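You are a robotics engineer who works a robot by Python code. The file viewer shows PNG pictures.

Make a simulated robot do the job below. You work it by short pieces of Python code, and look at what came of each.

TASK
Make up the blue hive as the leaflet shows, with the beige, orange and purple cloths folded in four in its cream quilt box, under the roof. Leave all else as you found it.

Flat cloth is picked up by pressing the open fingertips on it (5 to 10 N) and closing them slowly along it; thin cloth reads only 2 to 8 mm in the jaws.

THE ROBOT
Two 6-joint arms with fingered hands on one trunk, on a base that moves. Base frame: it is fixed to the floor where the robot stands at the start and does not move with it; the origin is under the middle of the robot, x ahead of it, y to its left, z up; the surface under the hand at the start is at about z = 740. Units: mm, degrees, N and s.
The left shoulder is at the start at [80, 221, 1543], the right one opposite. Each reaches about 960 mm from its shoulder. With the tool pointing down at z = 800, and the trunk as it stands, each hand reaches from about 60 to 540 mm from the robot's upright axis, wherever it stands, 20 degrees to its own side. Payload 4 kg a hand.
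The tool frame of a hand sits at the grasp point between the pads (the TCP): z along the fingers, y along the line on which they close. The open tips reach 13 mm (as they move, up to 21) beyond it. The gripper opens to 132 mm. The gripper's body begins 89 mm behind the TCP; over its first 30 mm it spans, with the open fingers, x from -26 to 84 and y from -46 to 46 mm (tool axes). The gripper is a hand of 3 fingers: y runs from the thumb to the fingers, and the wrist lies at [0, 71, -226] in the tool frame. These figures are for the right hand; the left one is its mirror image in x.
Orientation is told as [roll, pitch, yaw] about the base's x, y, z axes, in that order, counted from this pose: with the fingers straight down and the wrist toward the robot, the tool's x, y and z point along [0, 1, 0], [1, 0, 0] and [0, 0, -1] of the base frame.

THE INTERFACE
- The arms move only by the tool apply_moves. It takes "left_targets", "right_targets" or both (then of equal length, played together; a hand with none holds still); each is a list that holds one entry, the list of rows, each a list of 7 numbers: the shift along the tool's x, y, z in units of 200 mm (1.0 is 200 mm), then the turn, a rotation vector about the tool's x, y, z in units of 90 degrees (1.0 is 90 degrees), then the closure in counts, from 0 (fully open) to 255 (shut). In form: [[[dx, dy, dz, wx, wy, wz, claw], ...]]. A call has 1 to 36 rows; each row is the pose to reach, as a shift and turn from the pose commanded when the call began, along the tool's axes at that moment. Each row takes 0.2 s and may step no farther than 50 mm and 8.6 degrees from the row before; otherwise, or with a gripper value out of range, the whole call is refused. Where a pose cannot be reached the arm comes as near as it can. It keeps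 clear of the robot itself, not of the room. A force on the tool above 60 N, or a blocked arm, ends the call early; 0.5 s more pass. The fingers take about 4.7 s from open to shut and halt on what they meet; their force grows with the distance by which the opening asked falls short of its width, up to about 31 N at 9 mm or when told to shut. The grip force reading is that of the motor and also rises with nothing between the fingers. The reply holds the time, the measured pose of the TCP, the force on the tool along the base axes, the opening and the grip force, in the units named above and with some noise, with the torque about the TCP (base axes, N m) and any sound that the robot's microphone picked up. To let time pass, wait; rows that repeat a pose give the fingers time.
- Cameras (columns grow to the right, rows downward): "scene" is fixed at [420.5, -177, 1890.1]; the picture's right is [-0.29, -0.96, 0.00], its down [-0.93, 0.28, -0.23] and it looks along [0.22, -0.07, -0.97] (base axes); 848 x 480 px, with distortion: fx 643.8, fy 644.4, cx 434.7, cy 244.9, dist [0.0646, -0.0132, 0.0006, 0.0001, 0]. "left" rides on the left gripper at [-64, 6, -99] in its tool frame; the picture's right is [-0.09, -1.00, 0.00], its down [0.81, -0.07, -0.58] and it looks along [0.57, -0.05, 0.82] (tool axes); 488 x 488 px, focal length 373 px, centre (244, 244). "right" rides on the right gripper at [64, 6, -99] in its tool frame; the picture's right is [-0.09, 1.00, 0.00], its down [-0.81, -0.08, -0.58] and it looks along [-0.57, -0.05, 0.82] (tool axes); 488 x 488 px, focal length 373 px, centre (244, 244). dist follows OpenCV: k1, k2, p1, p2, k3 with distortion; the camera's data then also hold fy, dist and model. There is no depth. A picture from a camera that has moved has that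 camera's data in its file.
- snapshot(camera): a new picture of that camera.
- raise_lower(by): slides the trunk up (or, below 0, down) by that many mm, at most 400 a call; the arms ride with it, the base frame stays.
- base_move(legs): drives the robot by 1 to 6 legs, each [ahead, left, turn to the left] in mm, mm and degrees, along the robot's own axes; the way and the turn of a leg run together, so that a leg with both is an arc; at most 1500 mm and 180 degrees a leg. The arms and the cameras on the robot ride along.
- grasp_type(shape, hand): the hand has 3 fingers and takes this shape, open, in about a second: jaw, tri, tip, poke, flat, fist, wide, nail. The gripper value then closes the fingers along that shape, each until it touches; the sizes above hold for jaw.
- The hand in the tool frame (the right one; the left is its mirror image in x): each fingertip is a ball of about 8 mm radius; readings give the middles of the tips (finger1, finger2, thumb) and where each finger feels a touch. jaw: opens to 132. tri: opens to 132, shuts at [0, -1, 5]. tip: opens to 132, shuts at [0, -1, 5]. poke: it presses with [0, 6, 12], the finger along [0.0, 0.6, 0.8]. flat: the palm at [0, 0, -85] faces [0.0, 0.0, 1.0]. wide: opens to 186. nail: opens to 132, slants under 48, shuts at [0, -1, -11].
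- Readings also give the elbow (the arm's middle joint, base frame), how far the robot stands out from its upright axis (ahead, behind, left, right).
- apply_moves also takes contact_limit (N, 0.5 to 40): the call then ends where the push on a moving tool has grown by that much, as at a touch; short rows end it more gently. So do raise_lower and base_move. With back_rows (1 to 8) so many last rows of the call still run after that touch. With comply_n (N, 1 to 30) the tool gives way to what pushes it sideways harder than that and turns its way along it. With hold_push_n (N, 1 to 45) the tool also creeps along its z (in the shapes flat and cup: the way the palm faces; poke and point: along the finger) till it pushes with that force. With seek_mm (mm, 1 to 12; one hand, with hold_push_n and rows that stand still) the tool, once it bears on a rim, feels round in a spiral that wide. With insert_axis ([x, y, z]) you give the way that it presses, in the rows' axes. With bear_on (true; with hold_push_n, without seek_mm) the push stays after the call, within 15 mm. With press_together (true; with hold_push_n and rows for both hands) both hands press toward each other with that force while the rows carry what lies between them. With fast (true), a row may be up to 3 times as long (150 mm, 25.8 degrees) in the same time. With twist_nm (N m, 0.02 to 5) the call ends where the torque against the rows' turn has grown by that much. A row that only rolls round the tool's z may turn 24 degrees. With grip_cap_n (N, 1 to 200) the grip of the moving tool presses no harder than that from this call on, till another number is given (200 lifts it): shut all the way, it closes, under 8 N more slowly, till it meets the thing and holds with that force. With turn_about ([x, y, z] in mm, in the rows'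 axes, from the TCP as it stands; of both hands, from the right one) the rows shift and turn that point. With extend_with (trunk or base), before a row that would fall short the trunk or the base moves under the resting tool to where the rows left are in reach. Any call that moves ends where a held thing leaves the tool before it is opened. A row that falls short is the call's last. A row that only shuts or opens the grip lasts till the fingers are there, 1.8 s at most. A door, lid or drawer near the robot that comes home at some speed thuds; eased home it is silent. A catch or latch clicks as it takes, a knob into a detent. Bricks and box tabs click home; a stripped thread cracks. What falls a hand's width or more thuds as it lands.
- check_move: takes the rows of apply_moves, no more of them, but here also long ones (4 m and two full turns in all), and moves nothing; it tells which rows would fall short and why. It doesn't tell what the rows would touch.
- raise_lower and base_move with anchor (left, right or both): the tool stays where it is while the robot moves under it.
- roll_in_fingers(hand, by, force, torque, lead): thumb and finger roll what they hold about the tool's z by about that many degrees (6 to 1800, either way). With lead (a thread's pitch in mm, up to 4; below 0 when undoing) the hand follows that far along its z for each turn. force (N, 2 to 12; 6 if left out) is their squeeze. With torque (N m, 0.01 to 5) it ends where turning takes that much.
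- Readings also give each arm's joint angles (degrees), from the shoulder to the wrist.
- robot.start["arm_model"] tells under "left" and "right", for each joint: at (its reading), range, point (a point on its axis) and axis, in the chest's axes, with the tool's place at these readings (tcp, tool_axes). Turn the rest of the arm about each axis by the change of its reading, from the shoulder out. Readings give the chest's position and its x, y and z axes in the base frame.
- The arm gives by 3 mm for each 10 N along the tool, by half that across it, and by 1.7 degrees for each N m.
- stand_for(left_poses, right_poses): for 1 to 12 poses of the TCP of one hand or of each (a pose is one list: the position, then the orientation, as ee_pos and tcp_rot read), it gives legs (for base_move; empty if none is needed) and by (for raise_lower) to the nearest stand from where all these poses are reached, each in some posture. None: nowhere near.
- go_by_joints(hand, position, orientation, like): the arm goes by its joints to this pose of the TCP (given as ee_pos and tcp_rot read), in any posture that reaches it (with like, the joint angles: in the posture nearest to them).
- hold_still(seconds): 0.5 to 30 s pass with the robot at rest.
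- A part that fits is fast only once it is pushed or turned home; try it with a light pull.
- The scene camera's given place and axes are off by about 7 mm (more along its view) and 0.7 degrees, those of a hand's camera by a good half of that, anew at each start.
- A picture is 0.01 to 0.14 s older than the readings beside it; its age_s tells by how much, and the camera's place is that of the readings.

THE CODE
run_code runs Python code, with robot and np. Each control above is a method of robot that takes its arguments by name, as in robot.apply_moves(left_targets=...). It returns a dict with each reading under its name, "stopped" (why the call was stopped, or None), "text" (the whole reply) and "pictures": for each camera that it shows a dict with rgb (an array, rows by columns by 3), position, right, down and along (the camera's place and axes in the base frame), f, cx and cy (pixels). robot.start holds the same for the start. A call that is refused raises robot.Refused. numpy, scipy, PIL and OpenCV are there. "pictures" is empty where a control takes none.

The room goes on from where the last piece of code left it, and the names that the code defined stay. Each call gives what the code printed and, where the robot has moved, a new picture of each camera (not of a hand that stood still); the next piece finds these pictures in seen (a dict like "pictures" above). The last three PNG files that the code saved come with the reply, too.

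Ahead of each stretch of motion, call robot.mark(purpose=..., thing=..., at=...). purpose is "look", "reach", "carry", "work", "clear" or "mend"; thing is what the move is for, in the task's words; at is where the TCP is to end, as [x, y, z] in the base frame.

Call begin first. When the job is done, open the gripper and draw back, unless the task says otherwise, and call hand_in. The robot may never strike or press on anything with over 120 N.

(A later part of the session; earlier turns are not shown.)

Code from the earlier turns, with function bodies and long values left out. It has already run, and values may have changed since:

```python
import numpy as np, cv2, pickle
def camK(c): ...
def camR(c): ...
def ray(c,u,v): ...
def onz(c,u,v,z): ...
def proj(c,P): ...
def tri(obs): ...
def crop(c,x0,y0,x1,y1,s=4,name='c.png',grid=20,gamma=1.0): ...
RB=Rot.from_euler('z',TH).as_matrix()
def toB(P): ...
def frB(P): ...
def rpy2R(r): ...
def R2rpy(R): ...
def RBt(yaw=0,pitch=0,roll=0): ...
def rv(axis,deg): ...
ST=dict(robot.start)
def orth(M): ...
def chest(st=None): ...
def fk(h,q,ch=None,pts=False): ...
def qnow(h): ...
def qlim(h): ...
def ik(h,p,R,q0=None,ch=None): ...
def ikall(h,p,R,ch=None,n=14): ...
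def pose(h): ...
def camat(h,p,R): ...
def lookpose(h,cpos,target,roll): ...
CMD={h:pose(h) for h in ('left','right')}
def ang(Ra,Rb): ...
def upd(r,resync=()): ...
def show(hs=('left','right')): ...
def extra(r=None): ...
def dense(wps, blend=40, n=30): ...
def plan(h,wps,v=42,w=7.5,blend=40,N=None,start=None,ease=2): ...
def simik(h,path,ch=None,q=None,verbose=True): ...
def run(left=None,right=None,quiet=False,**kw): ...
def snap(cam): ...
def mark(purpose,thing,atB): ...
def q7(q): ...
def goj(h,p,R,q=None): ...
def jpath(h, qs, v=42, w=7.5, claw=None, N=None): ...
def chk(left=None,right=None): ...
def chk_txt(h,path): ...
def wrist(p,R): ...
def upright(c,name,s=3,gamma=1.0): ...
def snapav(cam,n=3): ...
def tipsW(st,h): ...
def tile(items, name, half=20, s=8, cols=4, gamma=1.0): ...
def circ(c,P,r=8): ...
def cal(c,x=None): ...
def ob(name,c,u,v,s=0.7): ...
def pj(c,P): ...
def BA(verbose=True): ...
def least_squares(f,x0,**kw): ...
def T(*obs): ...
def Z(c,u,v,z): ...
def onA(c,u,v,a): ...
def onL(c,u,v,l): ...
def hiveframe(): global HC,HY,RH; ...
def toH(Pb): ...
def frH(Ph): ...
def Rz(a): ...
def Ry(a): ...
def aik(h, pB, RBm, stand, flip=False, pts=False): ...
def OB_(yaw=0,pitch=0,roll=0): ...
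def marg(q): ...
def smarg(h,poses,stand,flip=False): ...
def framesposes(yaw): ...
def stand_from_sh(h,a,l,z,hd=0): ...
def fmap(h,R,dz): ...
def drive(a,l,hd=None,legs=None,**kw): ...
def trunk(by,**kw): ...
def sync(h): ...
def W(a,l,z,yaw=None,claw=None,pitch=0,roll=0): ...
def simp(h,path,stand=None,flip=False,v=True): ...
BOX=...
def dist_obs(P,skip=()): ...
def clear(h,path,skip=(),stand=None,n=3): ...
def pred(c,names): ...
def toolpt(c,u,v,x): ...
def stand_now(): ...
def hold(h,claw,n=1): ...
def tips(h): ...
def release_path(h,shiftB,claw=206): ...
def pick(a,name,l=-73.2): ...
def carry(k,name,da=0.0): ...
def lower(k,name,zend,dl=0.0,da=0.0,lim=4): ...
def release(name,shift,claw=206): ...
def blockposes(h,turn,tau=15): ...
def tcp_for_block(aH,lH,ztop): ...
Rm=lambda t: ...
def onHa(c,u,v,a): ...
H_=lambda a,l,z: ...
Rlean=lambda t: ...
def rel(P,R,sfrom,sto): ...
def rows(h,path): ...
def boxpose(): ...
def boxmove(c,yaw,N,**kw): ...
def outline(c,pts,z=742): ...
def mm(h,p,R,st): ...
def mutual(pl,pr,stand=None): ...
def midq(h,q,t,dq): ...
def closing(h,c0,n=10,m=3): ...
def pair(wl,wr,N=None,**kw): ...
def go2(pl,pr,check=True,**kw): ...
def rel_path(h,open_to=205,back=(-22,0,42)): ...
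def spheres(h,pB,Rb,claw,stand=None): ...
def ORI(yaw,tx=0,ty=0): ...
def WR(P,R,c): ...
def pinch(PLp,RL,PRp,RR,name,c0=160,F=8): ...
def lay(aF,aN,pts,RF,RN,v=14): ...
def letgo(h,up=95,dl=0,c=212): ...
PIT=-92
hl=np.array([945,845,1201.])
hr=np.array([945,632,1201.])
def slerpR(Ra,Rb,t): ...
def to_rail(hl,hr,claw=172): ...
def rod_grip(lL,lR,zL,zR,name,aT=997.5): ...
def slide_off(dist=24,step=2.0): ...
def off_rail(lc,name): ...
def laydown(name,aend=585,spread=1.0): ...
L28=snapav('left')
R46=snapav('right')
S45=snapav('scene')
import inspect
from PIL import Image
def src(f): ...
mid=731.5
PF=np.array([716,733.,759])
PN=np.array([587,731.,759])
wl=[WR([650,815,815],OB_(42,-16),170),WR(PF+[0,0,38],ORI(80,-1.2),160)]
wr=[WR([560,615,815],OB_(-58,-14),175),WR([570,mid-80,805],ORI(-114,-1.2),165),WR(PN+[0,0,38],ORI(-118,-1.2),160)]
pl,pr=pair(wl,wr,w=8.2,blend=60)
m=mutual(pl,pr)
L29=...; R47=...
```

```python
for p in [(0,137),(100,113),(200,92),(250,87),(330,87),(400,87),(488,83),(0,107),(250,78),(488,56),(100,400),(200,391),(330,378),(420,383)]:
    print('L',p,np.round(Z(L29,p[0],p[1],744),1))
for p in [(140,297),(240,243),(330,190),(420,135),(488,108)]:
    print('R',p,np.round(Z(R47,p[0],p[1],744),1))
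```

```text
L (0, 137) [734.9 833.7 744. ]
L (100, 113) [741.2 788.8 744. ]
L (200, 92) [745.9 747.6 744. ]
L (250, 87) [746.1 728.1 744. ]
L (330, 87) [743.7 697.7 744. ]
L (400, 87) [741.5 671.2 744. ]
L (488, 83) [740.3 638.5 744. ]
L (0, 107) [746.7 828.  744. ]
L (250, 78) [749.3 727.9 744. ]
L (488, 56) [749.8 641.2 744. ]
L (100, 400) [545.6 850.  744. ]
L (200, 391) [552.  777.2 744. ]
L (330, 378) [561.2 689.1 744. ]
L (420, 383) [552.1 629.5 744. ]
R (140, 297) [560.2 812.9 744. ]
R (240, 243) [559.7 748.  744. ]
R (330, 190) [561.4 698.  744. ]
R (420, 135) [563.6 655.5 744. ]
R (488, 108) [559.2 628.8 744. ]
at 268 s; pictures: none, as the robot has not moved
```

```python
PF=np.array([721,733.,759]); PN=np.array([588,731.,759])
pinch(PF,ORI(80,-1.2),PN,ORI(-118,-1.2),'orange cloth',c0=156)
```

```text
left B [721.8 732.3 755.3] rpyB [ 0.1 -1.1 79.9] F_B [-1.   1.7  8.8] T_B [-0.05, -0.02, 0.03] w 50.6 gf 0.1 q [-20.8  28.5  29.5  45.8 -59.6  75.5] err [0. 0. 0.] 0.0
right B [589.4 731.1 754.8] rpyB [   0.2   -0.5 -117.8] F_B [-0.4 -0.   5.3] T_B [-0.11, 0.06, -0.01] w 49.9 gf 0.1 q [-28.1  -6.   76.5  32.4 -40.7 127.1] err [0. 0. 0.] 0.0
t 271.2 stopped None base [417.0, 646.1, -17.3] chest z 1507.9
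left tips [[-11.7, 32.9, 5.0], [11.9, 32.6, 5.6], [0.3, -34.1, 4.2]] [[739.1, 762.8, 750.9], [715.8, 766.6, 750.3], [715.6, 698.9, 750.4]]
right tips [[11.7, 33.0, 4.2], [-12.3, 33.1, 4.4], [0.0, -33.5, 4.4]] [[584.4, 696.4, 750.9], [563.1, 707.5, 750.6], [605.0, 760.7, 750.1]]
resync left
resync right
  >> left_mean force: [-2.06, 0.64, 7.32]
  >> right_mean force: [0.61, -0.97, 8.34]
  >> left joints allow a turn about the tool's z of: [10.0, -60.0]
  >> right joints allow a turn about the tool's z of: [20.0, -110.0]
left B [720.8 732.1 755.2] rpyB [ 0.3 -1.1 79.9] F_B [-2.7 -0.2  8.6] T_B [0.03, 0.03, 0.0] w 0.2 gf 31.4 q [-20.8  28.4  29.5  45.8 -59.6  75.6] err [0. 0. 0.] 0.0
right B [590.8 731.5 753.7] rpyB [   0.3   -0.5 -117.9] F_B [1.4 0.1 7.2] T_B [-0.02, -0.03, -0.01] w 3.1 gf 30.7 q [-28.1  -5.7  76.   32.4 -40.4 127. ] err [0. 0. 0.] 0.0
t 275.5 stopped None base [417.0, 646.1, -17.3] chest z 1508.0
left tips [[-12.2, 7.2, 4.9], [12.0, 6.3, 5.0], [0.3, -7.8, 3.4]] [[734.1, 737.2, 750.4], [710.1, 740.5, 750.4], [719.2, 724.6, 751.7]]
right tips [[11.8, 1.4, 3.4], [-12.0, 0.9, 3.9], [0.3, -14.0, 3.2]] [[600.5, 724.7, 750.4], [579.7, 736.3, 749.7], [597.6, 743.7, 750.4]]
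at 276 s; pictures: scene, right, left
```

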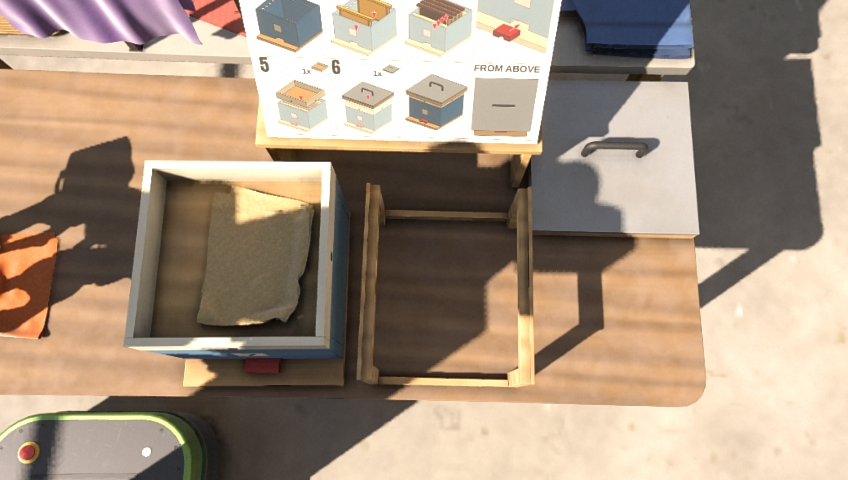

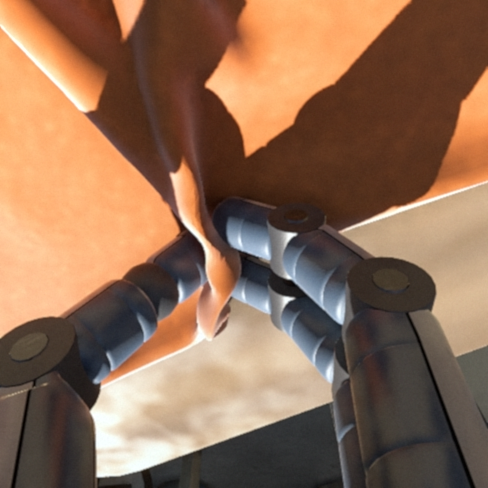

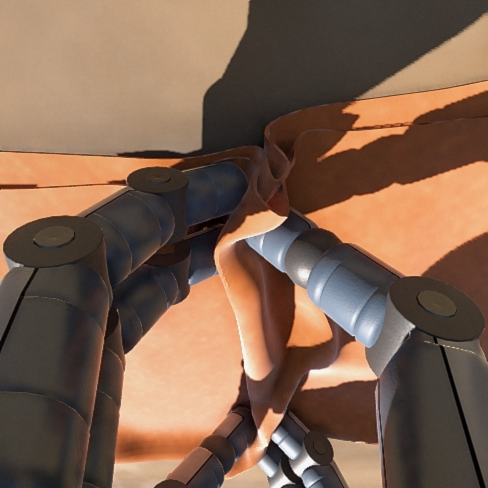

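```python
L30=snapav('left'); R48=snapav('right')
crop(L30,170,90,360,280,5,'/tmp/a.png',grid=False,gamma=0.7)
crop(R48,120,150,310,360,4,'/tmp/b.png',grid=False,gamma=0.7)
```

```text
at 276 s; pictures: a.png, b.png
```

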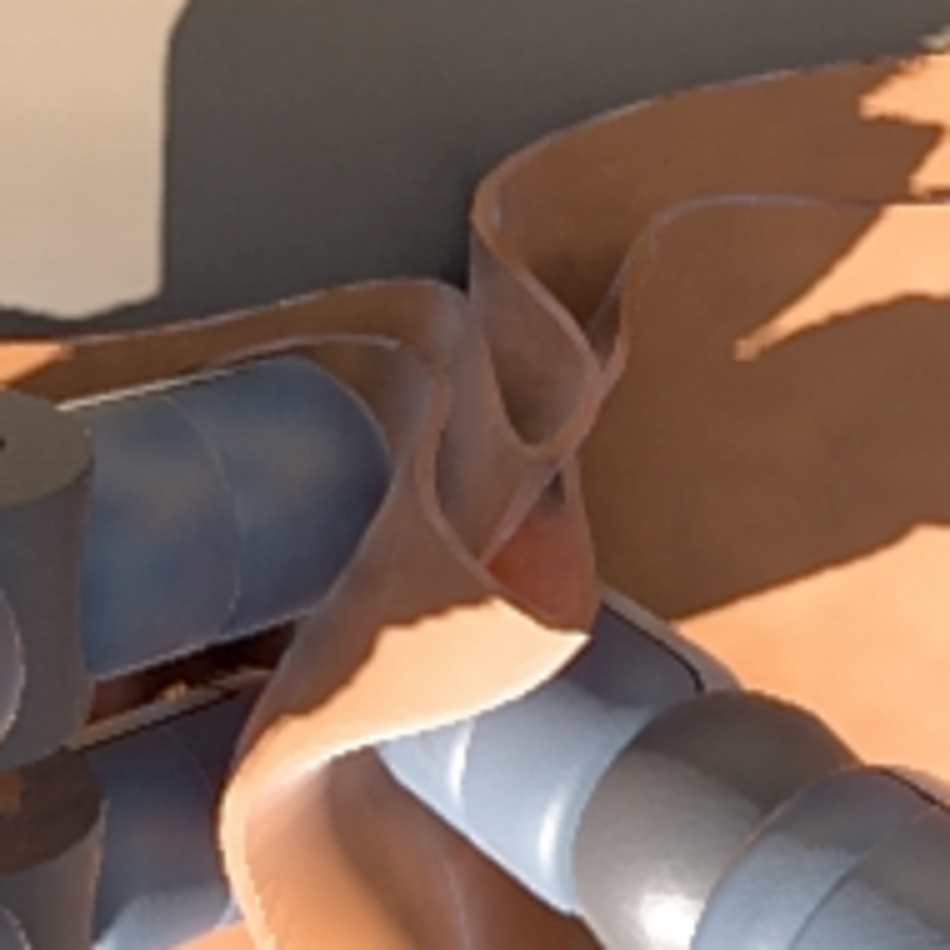

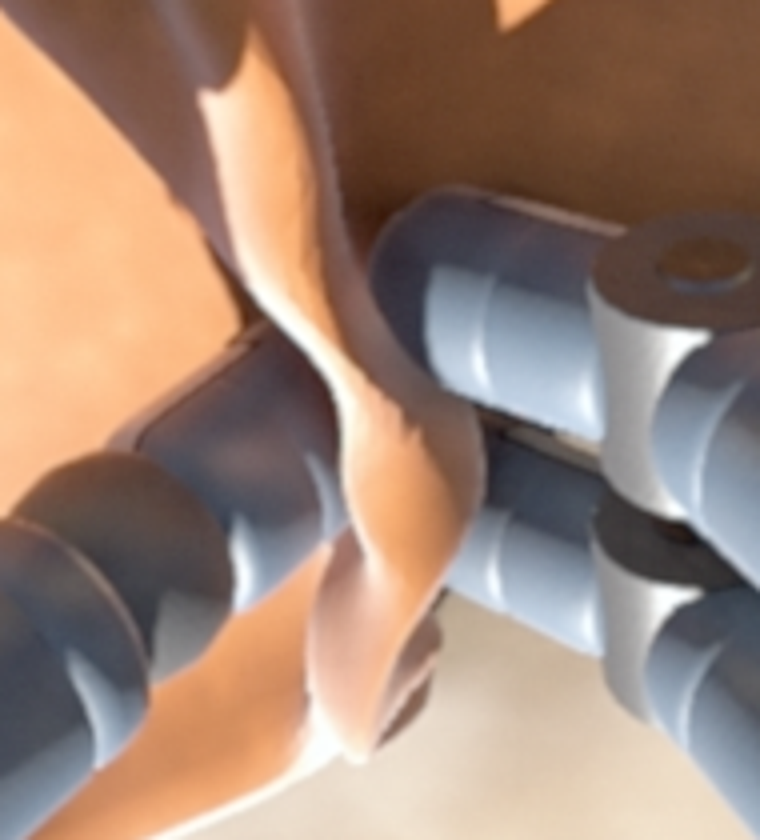

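```python
sync('left'); sync('right')
aF,aN=739,611
mark('work','orange cloth',(aN,731,1078))
pl,pr=pair([WR([722,732,800],ORI(81,-1),255),WR([730,731,930],ORI(83),255),WR([aF,730,1078],ORI(84),255)],
           [WR([592,731.5,799],ORI(-118,-1),255),WR([601,731,930],ORI(-117),255),WR([aN,731,1078],ORI(-116),255)],v=26,blend=30)
print(len(pl))
k=6
m=mutual(pl,pr)
print([np.round(toB(p[0])[2]) for p in pl])
go2(pl[:k],pr[:k])
```

```text
15
mutual 21 (14, 'gbox', 'cam')
[np.float64(761.0), np.float64(780.0), np.float64(805.0), np.float64(830.0), np.float64(855.0), np.float64(879.0), np.float64(904.0), np.float64(929.0), np.float64(954.0), np.float64(979.0), np.float64(1004.0), np.float64(1028.0), np.float64(1053.0), np.float64(1072.0), np.float64(1078.0)]
left n 6 margin 9.2 jump 10.0 min [-20.6  17.3  31.2  39.3 -80.1  76.8] max [-20.2  28.2  69.8  45.2 -60.7  97.4]
right n 6 margin 33.7 jump 5.0 min [-27.8  -9.2  76.9  25.1 -60.3 127.5] max [-26.9  -5.4 101.   31.9 -41.6 138.3]
mutual 23 (3, 'palm', 'cam')
  >> left joints allow a turn about the tool's z of: [160.0, -60.0]
  >> right joints allow a turn about the tool's z of: [20.0, -90.0]
left B [725.4 732.1 876.3] rpyB [ 0.1 -0.6 82.1] F_B [-2.6 -0.2 -0.1] T_B [0.07, 0.07, -0.01] w 0.2 gf 30.9 q [-20.5  16.3  70.9  39.  -80.1  97.7] err [-1.5  0.7 -3.1] 0.3
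right B [596.  730.5 875.5] rpyB [  -0.2   -0.7 -117.5] F_B [ 3.3  0.3 -1.6] T_B [-0.04, 0.01, -0.02] w 2.9 gf 31.1 q [-27.3 -10.1 101.5  24.8 -59.9 138.9] err [-1.4 -0.7 -3. ] 0.4
t 277.7 stopped None base [417.0, 646.1, -17.3] chest z 1507.9
at 278 s; pictures: scene, right, left
```

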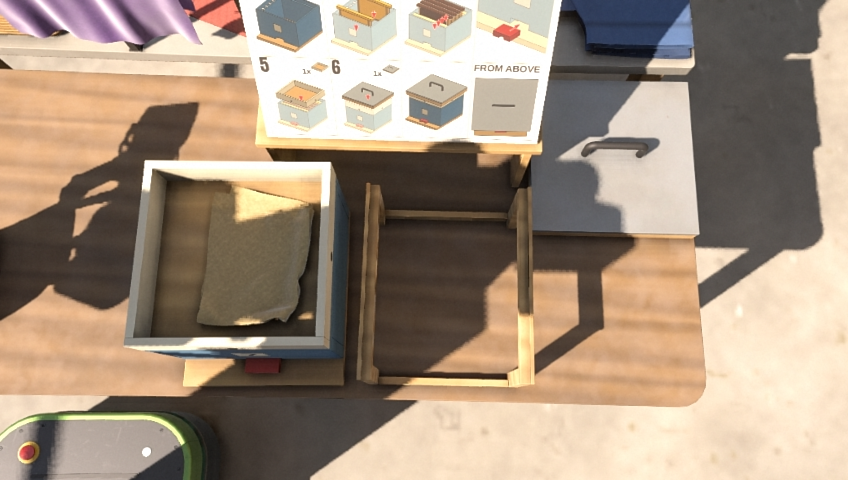

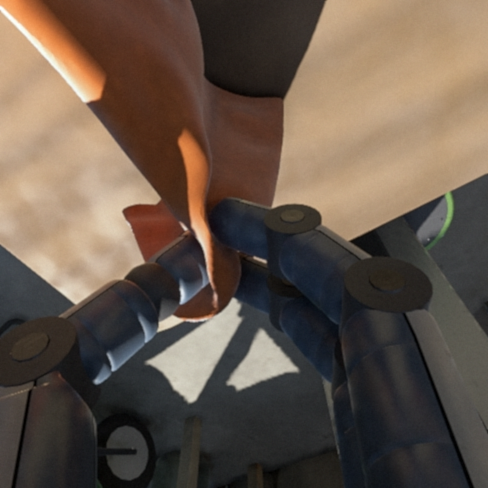

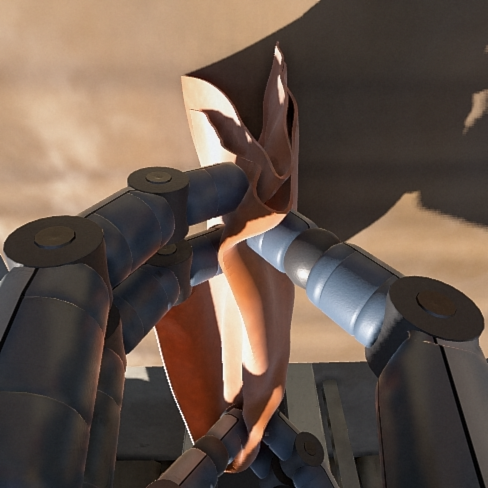

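```python
go2(pl[k:],pr[k:])
```

```text
left n 9 margin 11.5 jump 4.0 min [ -20.1   16.6   74.9   38.8 -103.5  100.4] max [-19.8  22.1  96.3  40.  -83.3 118.3]
right n 9 margin 20.0 jump 4.0 min [-26.8  -9.4 105.4  23.1 -92.5 139.9] max [-25.6  -0.8 127.   24.5 -64.  150.2]
mutual 21 (8, 'gbox', 'cam')
  >> left joints allow a turn about the tool's z of: [20.0, -60.0]
  >> right joints allow a turn about the tool's z of: [20.0, -40.0]
left B [ 737.5  730.6 1075. ] rpyB [-0.3  0.  83.9] F_B [-0.9  0.  -0.7] T_B [0.01, 0.08, -0.02] w 0.0 gf 31.4 q [ -20.1   21.    97.6   39.8 -103.3  118.3] err [-1.5  0.6 -3. ] 0.3
right B [ 611.4  731.2 1073.5] rpyB [  -0.2   -0.4 -116.4] F_B [ 1.9  0.7 -1.1] T_B [-0.11, 0.07, -0.01] w 2.9 gf 30.8 q [-26.   -1.5 127.2  22.7 -92.1 150.7] err [ 0.4  0.2 -4.5] 0.6
t 280.9 stopped None base [417.0, 646.1, -17.3] chest z 1507.9
at 281 s; pictures: scene, right, left
```

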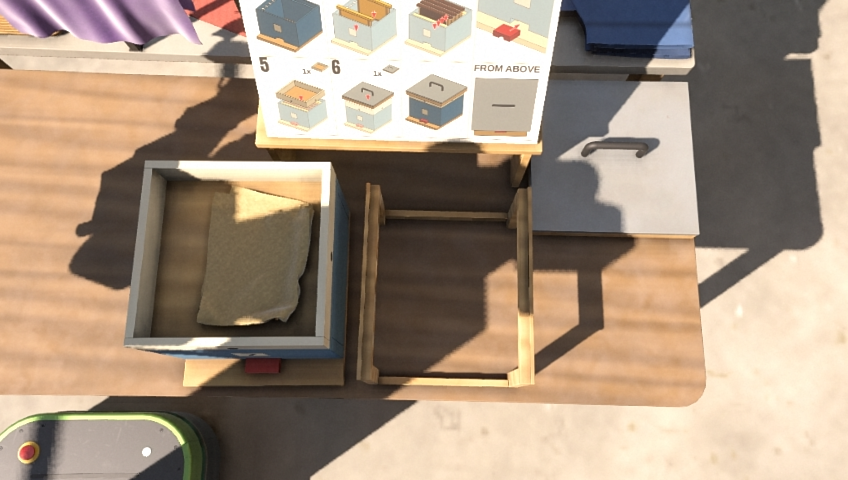

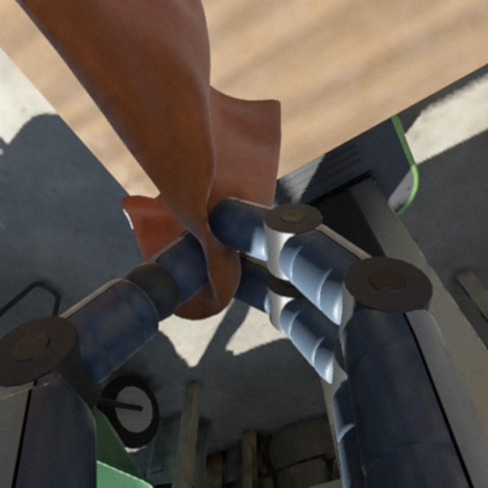

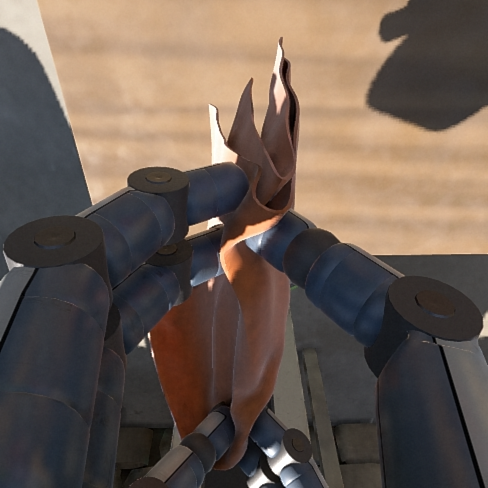

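```python
s=stand_now(); print(s)
mark('carry','orange cloth',(aN,340,1078))
drive(s[0],s[1]-(731-340))
L31=snapav('left'); R49=snapav('right'); S47=snapav('scene')
```

```text
(np.float64(196.36799191955245), np.float64(742.9460771947284), np.float64(0.3999999999999986), np.float64(1507.9))
left B [ 737.   346.5 1075.5] rpyB [-0.3  0.1 83.5] F_B [-0.5  0.3 -0.6] T_B [-0.0, 0.11, -0.01] w 0.0 gf 30.9 q [ -20.1   21.1   97.6   39.8 -103.4  118.3] err [-1.5  0.6 -3. ] 0.3
right B [ 611.1  348.4 1074.3] rpyB [  -0.2   -0.5 -116.9] F_B [ 1.1  0.1 -0.8] T_B [-0.02, -0.03, -0.01] w 2.9 gf 30.7 q [-25.9  -1.4 127.2  22.7 -92.2 150.7] err [ 0.4  0.2 -4.5] 0.6
t 283.7 stopped None base [305.8, 284.2, -17.5] chest z 1507.9
stand [ 195.7  364.1    0.2 1507.9]
at 284 s; pictures: scene, right, left
```

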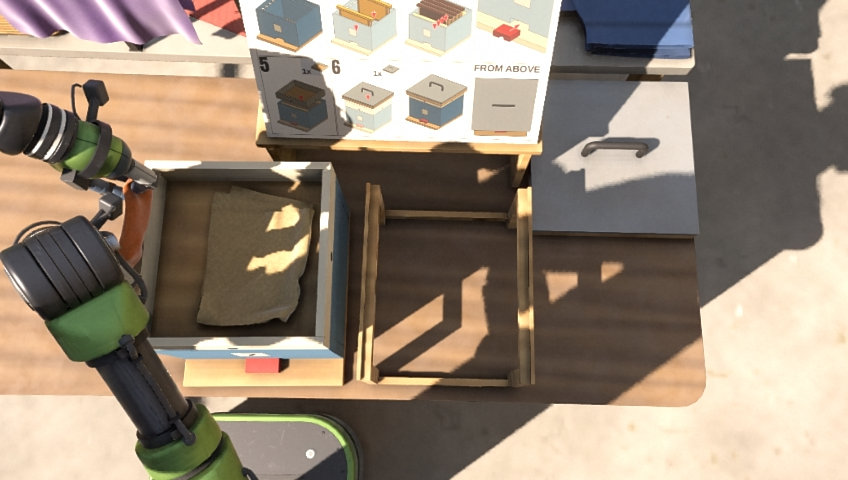

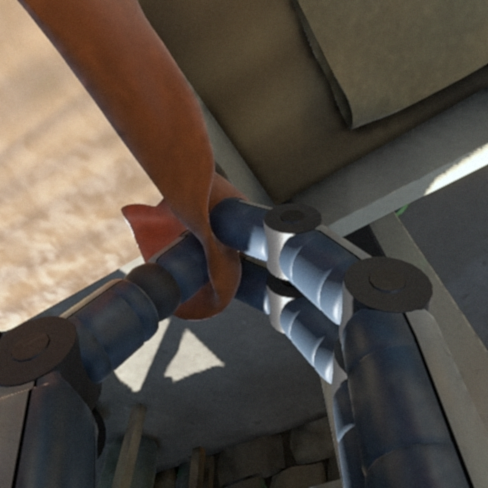

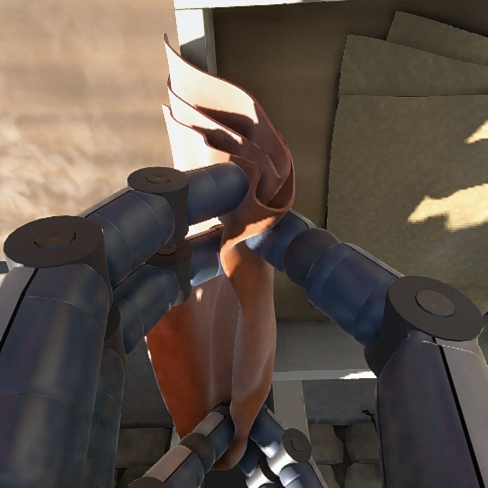

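```python
mark('carry','orange cloth',(aN,186,971))
lay(aF-1,aN,[(280,1025),(228,994),(185,971)],ORI(84),ORI(-116))
L32=snapav('left'); R50=snapav('right'); S48=snapav('scene')
```

```text
left clear [(('leaf', 'cam'), 112, 15)]
right clear [(('rack', 'fing'), 114, 15)]
left n 16 margin 12.1 jump 3.0 min [ -35.5   22.2   63.5   35.4 -102.9  116.1] max [-20.4  31.2  95.7  39.9 -75.4 118.4]
right n 16 margin 19.7 jump 2.0 min [-24.8 -11.7 118.7  23.6 -92.6 117.5] max [  4.2  -1.3 127.3  36.6 -88.3 149.7]
mutual 20 (7, 'gbox', 'cam')
  >> left joints allow a turn about the tool's z of: [70.0, -40.0]
  >> right joints allow a turn about the tool's z of: [50.0, -40.0]
left B [736.3 183.  967.5] rpyB [ 0.  -0.3 84. ] F_B [-1.3  0.6  0. ] T_B [-0.04, 0.11, 0.0] w 0.0 gf 31.1 q [-35.6  30.   65.   35.  -75.6 116.6] err [-1.7 -2.  -3.5] 0.3
right B [609.6 182.9 967.2] rpyB [  -0.4   -0.2 -116.4] F_B [ 2.2  1.6 -0.4] T_B [-0.23, 0.05, -0.01] w 2.9 gf 30.9 q [  3.8 -12.3 118.8  36.3 -89.2 117.9] err [-1.4 -3.1 -3.8] 0.6
t 287.7 stopped None base [305.7, 284.0, -17.5] chest z 1507.9
at 288 s; pictures: scene, right, left
```

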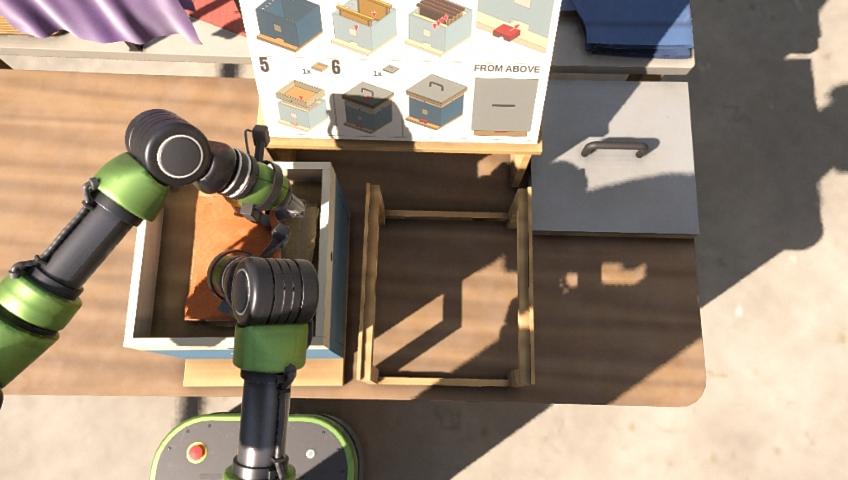

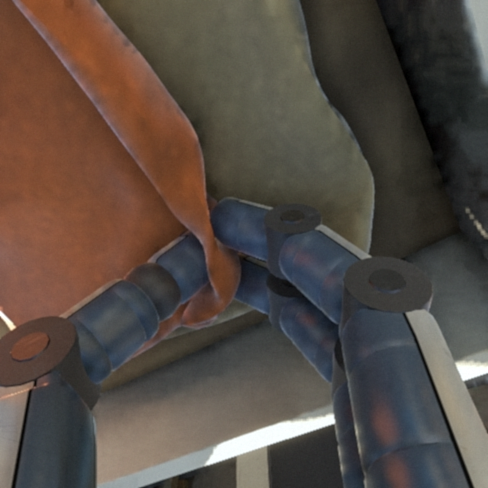

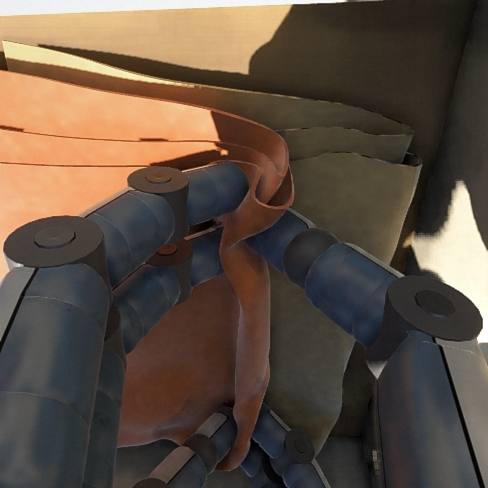

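```python
sync('left'); sync('right')
mark('clear','orange cloth',(aN,230,1070))
run(left=letgo('left',100,45),right=letgo('right',100,45))
L33=snapav('left'); R51=snapav('right'); S49=snapav('scene')
```

```text
>> left joints allow a turn about the tool's z of: [40.0, -50.0]
  >> right joints allow a turn about the tool's z of: [40.0, -20.0]
left B [ 736.   229.2 1067.4] rpyB [-0.1 -0.2 84. ] F_B [ 0.6 -0.4 -0.8] T_B [0.07, 0.07, -0.01] w 33.6 gf 0.1 q [-31.7  27.9  85.4  35.3 -92.7 123.9] err [-0.3  1.2 -0.1] 0.1
right B [ 609.4  230.  1066.7] rpyB [  -0.4   -0.3 -116.4] F_B [ 0.   0.2 -0.8] T_B [0.01, -0.02, 0.02] w 32.4 gf 0.0 q [ -5.3  -6.9 131.4  33.5 -99.3 135. ] err [-0.2  2.1 -0.5] 0.1
t 291.5 stopped None base [305.7, 284.0, -17.5] chest z 1507.9
at 291 s; pictures: scene, right, left
```

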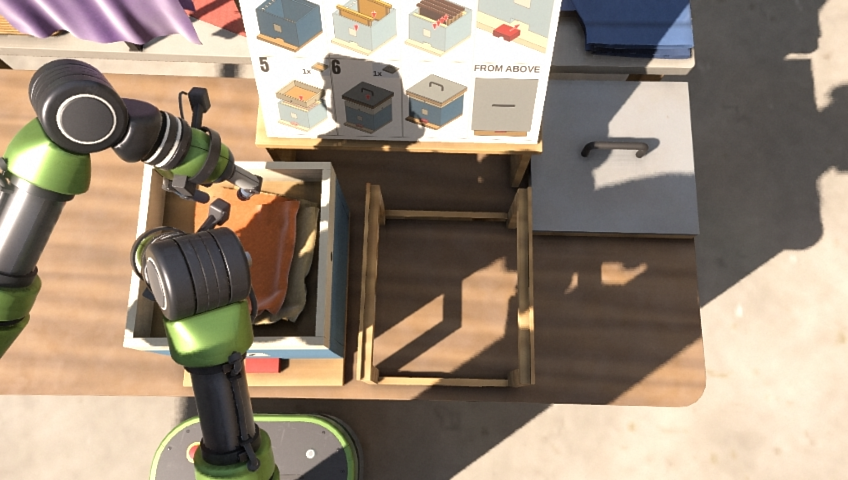

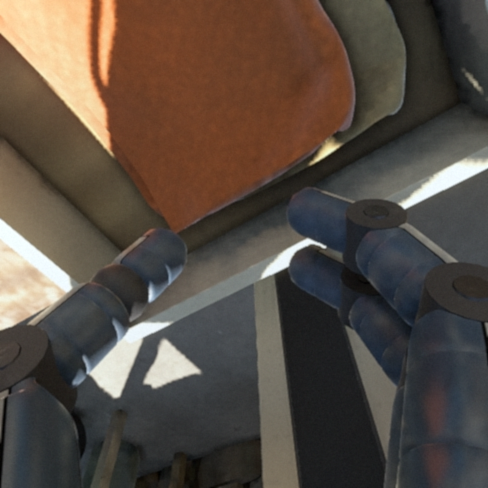

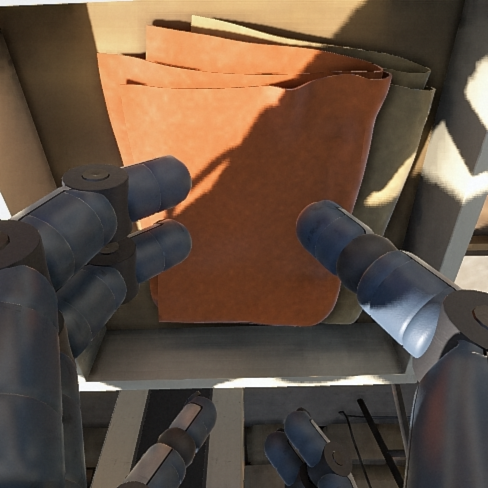

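```python
for p in [(122,84),(98,53),(148,26),(389,73),(160,321),(330,322),(193,15),(433,88)]:
    print(p,np.round(Z(L33,p[0],p[1],950),1))
print('PIT',PIT, hl,hr)
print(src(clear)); print(BOX)
st=stand_now()
for pit in (-92,-100,-105):
    for dl in (0,58):
        s2=(st[0],st[1]+dl,st[2],st[3])
        o=[]
        for h,l in (('left',530),('right',315)):
            for a in (945,997.5):
                q=aik(h,np.array([a,l,1201.]),OB_(0,pit),s2)
                o.append(q)
        print(pit,dl,o)
```

```text
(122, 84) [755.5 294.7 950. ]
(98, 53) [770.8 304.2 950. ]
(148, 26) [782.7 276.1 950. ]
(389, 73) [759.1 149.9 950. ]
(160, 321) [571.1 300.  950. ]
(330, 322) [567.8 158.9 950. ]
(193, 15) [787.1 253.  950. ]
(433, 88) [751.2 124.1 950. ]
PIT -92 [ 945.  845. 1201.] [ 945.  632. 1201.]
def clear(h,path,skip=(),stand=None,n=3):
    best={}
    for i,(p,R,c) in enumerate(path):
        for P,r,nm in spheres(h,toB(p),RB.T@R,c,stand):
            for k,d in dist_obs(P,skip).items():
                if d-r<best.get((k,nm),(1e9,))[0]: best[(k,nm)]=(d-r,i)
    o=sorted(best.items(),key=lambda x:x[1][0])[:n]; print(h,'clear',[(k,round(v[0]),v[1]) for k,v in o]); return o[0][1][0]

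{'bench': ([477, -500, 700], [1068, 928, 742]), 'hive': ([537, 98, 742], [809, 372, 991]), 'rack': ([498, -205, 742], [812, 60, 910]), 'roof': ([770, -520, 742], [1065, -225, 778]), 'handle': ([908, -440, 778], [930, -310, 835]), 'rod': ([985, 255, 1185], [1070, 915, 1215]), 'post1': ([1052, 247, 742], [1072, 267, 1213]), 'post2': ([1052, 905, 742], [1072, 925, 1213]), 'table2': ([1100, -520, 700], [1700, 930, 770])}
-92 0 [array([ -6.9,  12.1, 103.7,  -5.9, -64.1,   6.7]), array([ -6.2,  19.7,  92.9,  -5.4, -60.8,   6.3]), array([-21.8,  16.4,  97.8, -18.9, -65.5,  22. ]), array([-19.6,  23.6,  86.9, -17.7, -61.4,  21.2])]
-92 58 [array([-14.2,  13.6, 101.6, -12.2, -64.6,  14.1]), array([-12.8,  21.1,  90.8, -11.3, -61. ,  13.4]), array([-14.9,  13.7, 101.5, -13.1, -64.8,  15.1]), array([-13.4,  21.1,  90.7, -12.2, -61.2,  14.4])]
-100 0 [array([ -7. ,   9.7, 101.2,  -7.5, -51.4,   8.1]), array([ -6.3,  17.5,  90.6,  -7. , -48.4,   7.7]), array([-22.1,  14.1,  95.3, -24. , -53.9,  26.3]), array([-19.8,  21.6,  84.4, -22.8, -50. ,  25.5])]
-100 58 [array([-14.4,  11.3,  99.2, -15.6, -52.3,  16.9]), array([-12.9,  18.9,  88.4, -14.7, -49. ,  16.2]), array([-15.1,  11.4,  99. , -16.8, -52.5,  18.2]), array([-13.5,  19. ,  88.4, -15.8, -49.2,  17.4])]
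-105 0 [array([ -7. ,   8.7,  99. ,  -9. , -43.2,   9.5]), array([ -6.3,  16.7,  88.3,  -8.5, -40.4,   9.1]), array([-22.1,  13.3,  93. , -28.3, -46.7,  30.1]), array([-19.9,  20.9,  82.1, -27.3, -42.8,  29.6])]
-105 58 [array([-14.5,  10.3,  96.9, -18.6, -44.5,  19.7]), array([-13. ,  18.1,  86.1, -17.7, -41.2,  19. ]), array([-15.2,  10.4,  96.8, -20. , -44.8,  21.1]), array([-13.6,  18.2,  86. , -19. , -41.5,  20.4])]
at 291 s; pictures: none, as the robot has not moved
```

```python
hl=np.array([945,530,1201.]); hr=np.array([945,315,1201.])
Rl=RB.T@CMD['left'][1]; Rr=RB.T@CMD['right'][1]; Rt=OB_(0,PIT); claw=172
wl=[WR([770,370,1105],slerpR(Rl,Rt,.2),claw),WR([850,510,1165],slerpR(Rl,Rt,.6),claw),WR(hl,Rt,claw)]
wr=[WR([625,232,1090],slerpR(Rr,Rt,.2),claw),WR([760,265,1150],slerpR(Rr,Rt,.6),claw),WR(hr,Rt,claw)]
pl,pr=pair(wl,wr,w=8.2,blend=120)
print(len(pl)); m=mutual(pl,pr); c1=clear('left',pl,n=4); c2=clear('right',pr,n=4)
simp('left',pl); simp('right',pr)
```

```text
19
mutual 22 (0, 'palm', 'cam')
left clear [(('rod', 'tip'), 27, 18), (('rod', 'fing'), 48, 18), (('hive', 'tip'), 64, 0), (('hive', 'fing'), 81, 0)]
right clear [(('rod', 'tip'), 27, 18), (('rod', 'fing'), 48, 18), (('hive', 'tip'), 63, 0), (('hive', 'fing'), 80, 0)]
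left n 19 margin 2.8 jump 8.0 min [ -31.2   11.8   85.    -7.4 -112.2    6.7] max [ -6.9  28.4 112.   34.6 -64.1 122.4]
right n 19 margin 9.9 jump 8.0 min [ -29.    -6.2   97.8  -19.3 -105.1   22. ] max [ -5.6  16.4 133.3  32.8 -65.5 133.7]
at 291 s; pictures: none, as the robot has not moved
```

```python
wl=[WR([785,370,1085],slerpR(Rl,Rt,.25),claw),WR([870,505,1145],slerpR(Rl,Rt,.65),claw),WR(hl,Rt,claw)]
wr=[WR([635,232,1080],slerpR(Rr,Rt,.2),claw),WR([770,265,1140],slerpR(Rr,Rt,.6),claw),WR(hr,Rt,claw)]
pl,pr=pair(wl,wr,w=8.2,blend=120)
print(len(pl)); m=mutual(pl,pr); c1=clear('left',pl,n=4); c2=clear('right',pr,n=4)
a_=simp('left',pl); b_=simp('right',pr)
if min(a_,b_)>6 and m>15:
    mark('reach','purple cloth',hr); go2(pl,pr)
    L34=snapav('left'); R52=snapav('right'); S50=snapav('scene')
```

```text
19
mutual 21 (15, 'cam', 'cam')
left clear [(('rod', 'tip'), 27, 18), (('rod', 'fing'), 48, 18), (('hive', 'tip'), 63, 0), (('hive', 'fing'), 80, 0)]
right clear [(('rod', 'tip'), 27, 18), (('rod', 'fing'), 48, 18), (('hive', 'tip'), 63, 0), (('hive', 'fing'), 79, 0)]
left n 19 margin 8.0 jump 8.0 min [ -31.3   11.8   84.7   -7.7 -107.     6.7] max [ -6.9  28.4 108.5  34.4 -64.1 122.1]
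right n 19 margin 11.8 jump 8.0 min [ -28.4   -6.1   97.8  -19.2 -103.2   22. ] max [ -5.6  16.4 131.6  32.8 -65.5 133.6]
left n 19 margin 8.0 jump 8.0 min [ -31.3   11.8   84.7   -7.7 -107.     6.7] max [ -6.9  28.4 108.5  34.4 -64.1 122.1]
right n 19 margin 11.8 jump 8.0 min [ -28.4   -6.1   97.8  -19.2 -103.2   22. ] max [ -5.6  16.4 131.6  32.8 -65.5 133.6]
mutual 21 (15, 'cam', 'cam')
  >> left joints allow a turn about the tool's z of: [170.0, -160.0]
  >> right joints allow a turn about the tool's z of: [140.0, -180.0]
left B [ 944.6  532.4 1200.9] rpyB [-177.7  -87.9  177.7] F_B [1.4 4.3 2.3] T_B [0.01, 0.33, -0.63] w 40.8 gf 0.0 q [ -6.6  11.2 105.   -5.7 -64.3   6.6] err [-0.4  2.4 -0.1] 0.1
right B [ 944.4  318.  1200.7] rpyB [-171.8  -88.   171.9] F_B [-0.7  2.8 -0.3] T_B [0.02, -0.0, -0.3] w 39.6 gf 0.1 q [-22.3  15.8  98.7 -19.3 -65.8  22.1] err [-0.6  3.  -0.3] 0.3
t 296.4 stopped None base [305.7, 284.0, -17.5] chest z 1507.9
at 296 s; pictures: scene, right, left
```

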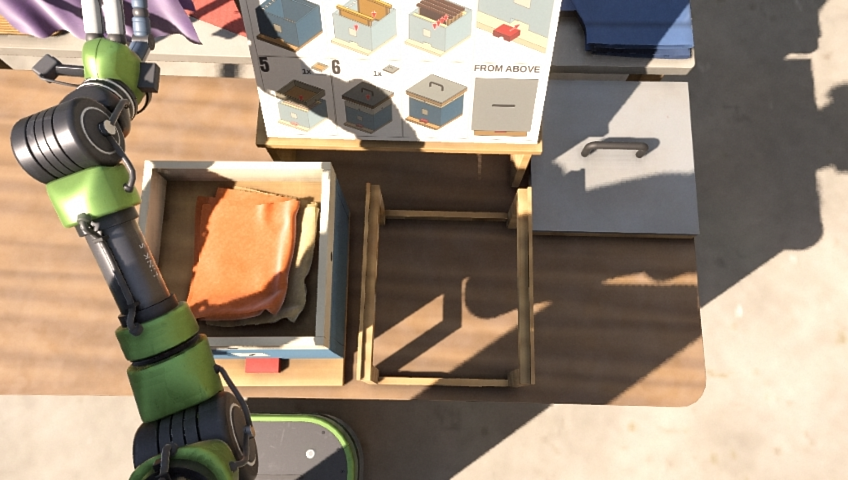

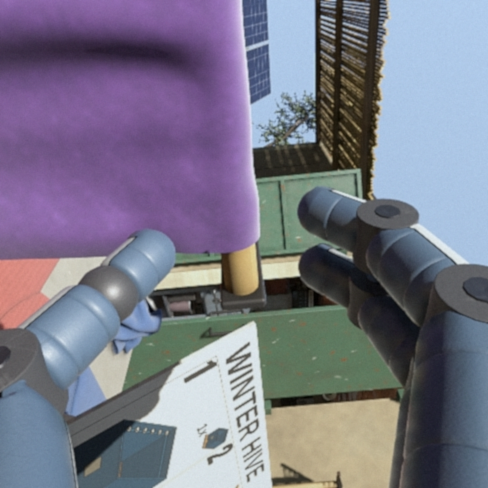

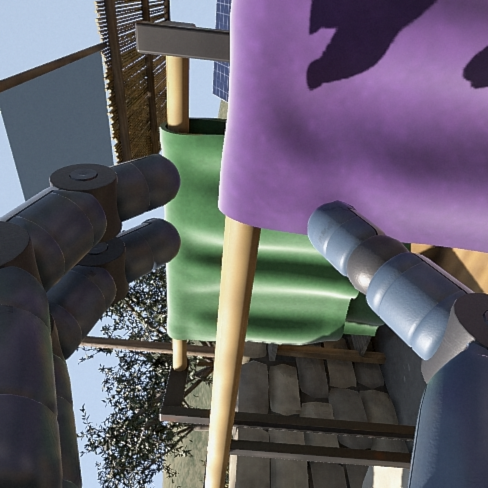

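```python
for nm,c,pts in (('L',L34,[(245,223),(220,210),(225,218),(260,228),(300,233),(213,400),(236,400)]),('R',R52,[(240,250),(258,240),(222,253),(258,280),(224,280),(180,254)])):
    for p in pts: print(nm,p,'a990',np.round(onA(c,p[0],p[1],990),1),'a1000',np.round(onA(c,p[0],p[1],1000),1))
print(ST['left_force'] if 'left_force' in ST else [k for k in ST])
crop(L34,180,150,340,330,4,'/tmp/a.png'); crop(R52,160,170,320,330,4,'/tmp/b.png')
```

```text
L (245, 223) a990 [ 990.   557.5 1199.4] a1000 [1000.   563.7 1199.1]
L (220, 210) a990 [ 990.   552.  1211.1] a1000 [1000.   557.7 1211.6]
L (225, 218) a990 [ 990.   555.9 1208.6] a1000 [1000.   561.9 1209. ]
L (260, 228) a990 [ 990.   559.4 1192.3] a1000 [1000.   565.7 1191.5]
L (300, 233) a990 [ 990.   560.1 1173.6] a1000 [1000.   566.4 1171.6]
L (213, 400) a990 [ 990.   698.3 1207.8] a1000 [1000.   714.2 1208. ]
L (236, 400) a990 [ 990.   696.2 1192.5] a1000 [1000.   711.9 1191.7]
R (240, 250) a990 [ 990.   289.4 1200. ] a1000 [1000.   282.1 1199.7]
R (258, 240) a990 [ 990.   294.1 1208.9] a1000 [1000.   287.3 1209.2]
R (222, 253) a990 [ 990.   288.6 1191.4] a1000 [1000.   281.3 1190.4]
R (258, 280) a990 [ 990.   269.7 1207.4] a1000 [1000.   261.1 1207.5]
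R (224, 280) a990 [ 990.   271.7 1190.4] a1000 [1000.   263.3 1189.3]
R (180, 254) a990 [ 990.   290.2 1171.5] a1000 [1000.   283.1 1169.2]
['stopped', 'text', 'time_s', 'left_ee_pos', 'left_tcp_rot', 'left_contact_force', 'left_ft_torque', 'left_width', 'left_grasp_force', 'left_shape', 'left_fingertips', 'left_joint angles', 'left_elbow', 'right_ee_pos', 'right_tcp_rot', 'right_contact_force', 'right_ft_torque', 'right_width', 'right_grasp_force', 'right_shape', 'right_fingertips', 'right_joint angles', 'right_elbow', 'trunk travel left (down, up)', 'robot x, y, heading', 'stands out', 'chest position', 'chest axes', 'pictures', 'arm_model', "left joints allow a turn about the tool's z of", "right joints allow a turn about the tool's z of", 'right_touch', 'left_mean force', 'right_mean force', 'stopped in row 6 (right hand)', 'right hand out of reach, approached as far as the arm can', 'stopped in row 12 (right hand)', 'left_touch', 'stopped in row 7 (right hand)', 'stopped in row 1 (left hand)', 'stopped in row 1 (right hand)']
at 296 s; pictures: a.png, b.png
```

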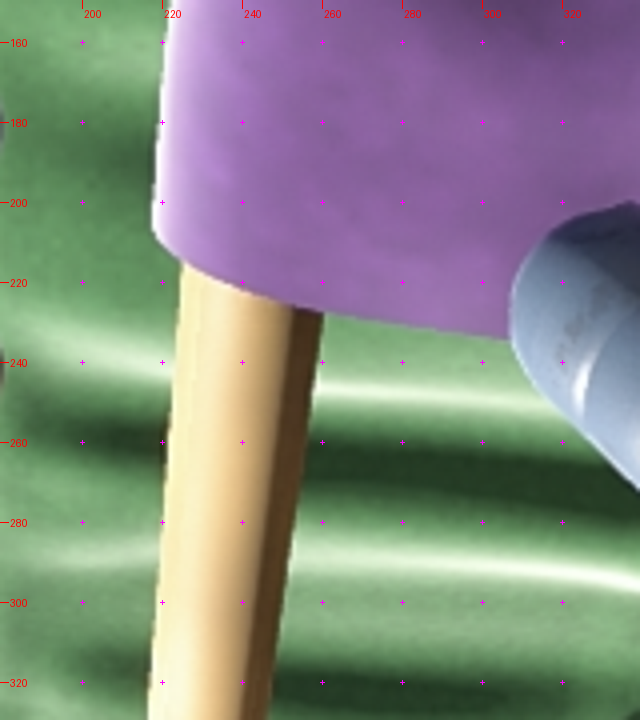

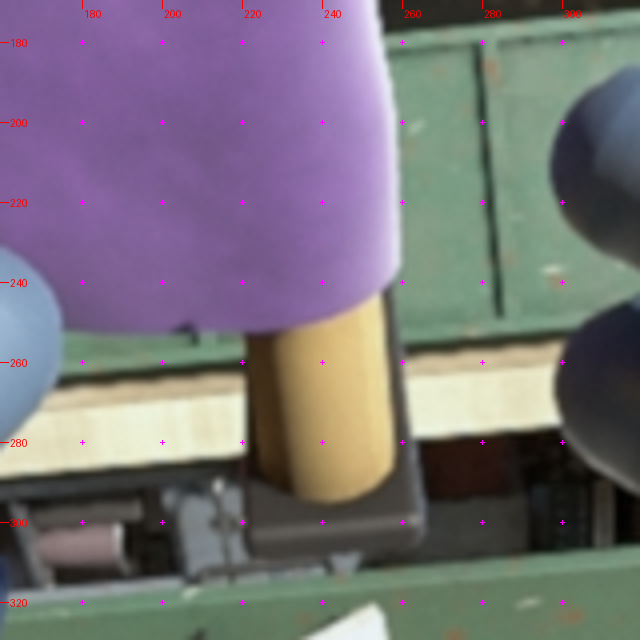

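```python
rod_grip(531,315.5,1201.0,1199.6,'purple cloth')
```

```text
>> left joints allow a turn about the tool's z of: [170.0, -160.0]
  >> right joints allow a turn about the tool's z of: [140.0, -180.0]
left B [ 996.7  530.3 1201.2] rpyB [-177.7  -87.9  177.7] F_B [1.3 4.8 2.5] T_B [-0.02, 0.38, -0.7] w 35.8 gf 0.0 q [ -6.2  18.7  94.6  -5.5 -61.3   6.5] err [-0.8 -0.7  0.2] 0.1
right B [ 997.3  314.7 1199.8] rpyB [ 174.3  -88.  -174.3] F_B [-0.9  2.5 -0.1] T_B [0.03, 0.01, -0.23] w 38.2 gf 0.1 q [-19.7  22.8  88.2 -17.5 -61.7  21.1] err [-0.2 -0.8  0.2] 0.2
t 298.2 stopped None base [305.7, 284.0, -17.5] chest z 1507.9
  >> left_mean force: [2.51, 4.55, 3.25]
  >> left_touch: [[-11.7, 6.5, 4.4], -, [0.2, -11.9, 3.7]]
  >> right_mean force: [-0.8, 3.18, 0.22]
  >> right_touch: [[10.8, 7.9, 4.3], -, [-0.4, -10.2, 4.1]]
  >> left joints allow a turn about the tool's z of: [170.0, -160.0]
  >> right joints allow a turn about the tool's z of: [140.0, -180.0]
left B [ 997.3  530.  1202.1] rpyB [-178.3  -87.8  178.3] F_B [1.1 4.7 4.6] T_B [0.02, 0.28, -0.7] w 13.2 gf 8.9 q [ -6.2  18.9  94.3  -5.5 -61.2   6.5] err [-0.2 -1.   1.1] 0.2
right B [ 996.9  314.9 1199.9] rpyB [ 174.3  -88.  -174.3] F_B [-1.8  3.4  0.1] T_B [0.04, -0.01, -0.34] w 11.0 gf 8.8 q [-19.8  22.9  88.1 -17.5 -61.6  21.1] err [-0.6 -0.6  0.3] 0.2
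t 300.4 stopped None base [305.7, 284.0, -17.5] chest z 1507.9
left tips [[-12.6, 13.1, 5.7], [12.0, 13.8, 5.8], [-0.5, -18.0, 4.3]] [[1002.5, 517.4, 1215.4], [1002.5, 542.0, 1216.1], [1002.3, 529.5, 1184.3]]
right tips [[12.3, 15.4, 6.1], [-12.4, 16.7, 7.0], [-0.1, -18.5, 5.2]] [[1002.4, 327.1, 1215.5], [1003.3, 302.4, 1216.8], [1002.7, 314.8, 1181.6]]
at 300 s; pictures: scene, right, left
```

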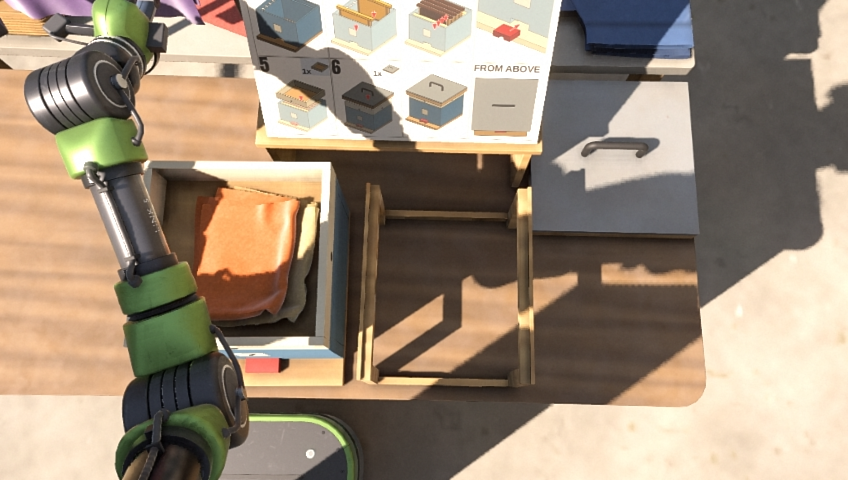

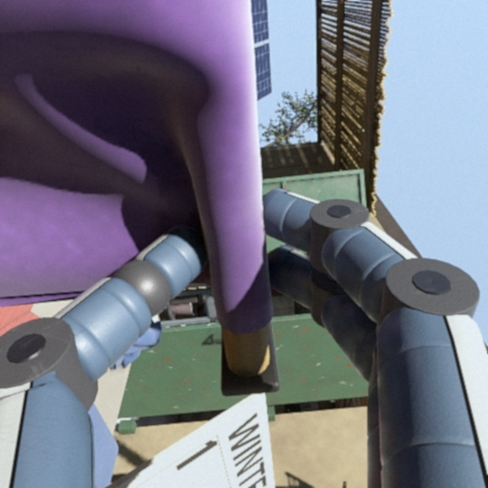

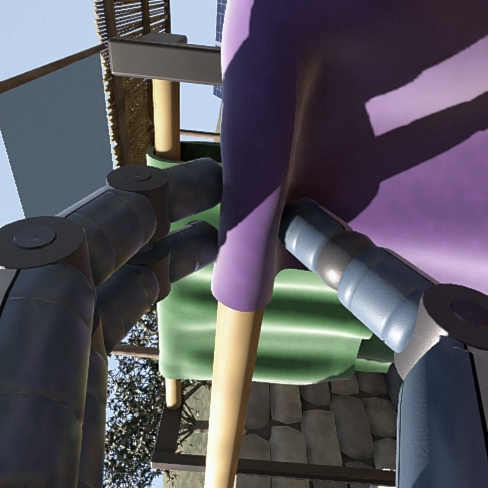

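```python
slide_off()
```

```text
>> left joints allow a turn about the tool's z of: [170.0, -160.0]
  >> right joints allow a turn about the tool's z of: [140.0, -180.0]
left B [ 974.2  530.3 1200.7] rpyB [-177.6  -87.9  177.6] F_B [1.3 4.5 2.2] T_B [0.01, 0.32, -0.67] w 4.3 gf 9.0 q [ -6.5  15.5  99.2  -5.7 -62.7   6.6] err [ 0.7 -0.7 -0.3] 0.1
right B [ 973.4  314.6 1199.7] rpyB [ 174.6  -88.  -174.5] F_B [-0.6  3.2  0.1] T_B [0.03, 0.05, -0.33] w 4.8 gf 9.1 q [-20.6  19.5  93.2 -17.9 -63.6  21.3] err [-0.1 -0.9  0.1] 0.2
t 304.1 stopped None base [305.8, 284.0, -17.5] chest z 1507.9
left tips [[-12.6, 2.7, 4.7], [12.5, 4.6, 3.1], [0.3, -10.4, 1.9]] [[978.8, 517.7, 1203.6], [977.1, 542.8, 1205.4], [976.5, 530.6, 1190.4]]
right tips [[12.4, 7.5, 3.1], [-12.1, 6.4, 4.5], [0.2, -6.7, 1.9]] [[976.3, 326.9, 1207.3], [977.7, 302.4, 1206.2], [975.6, 314.8, 1193.1]]
at 304 s; pictures: scene, right, left
```

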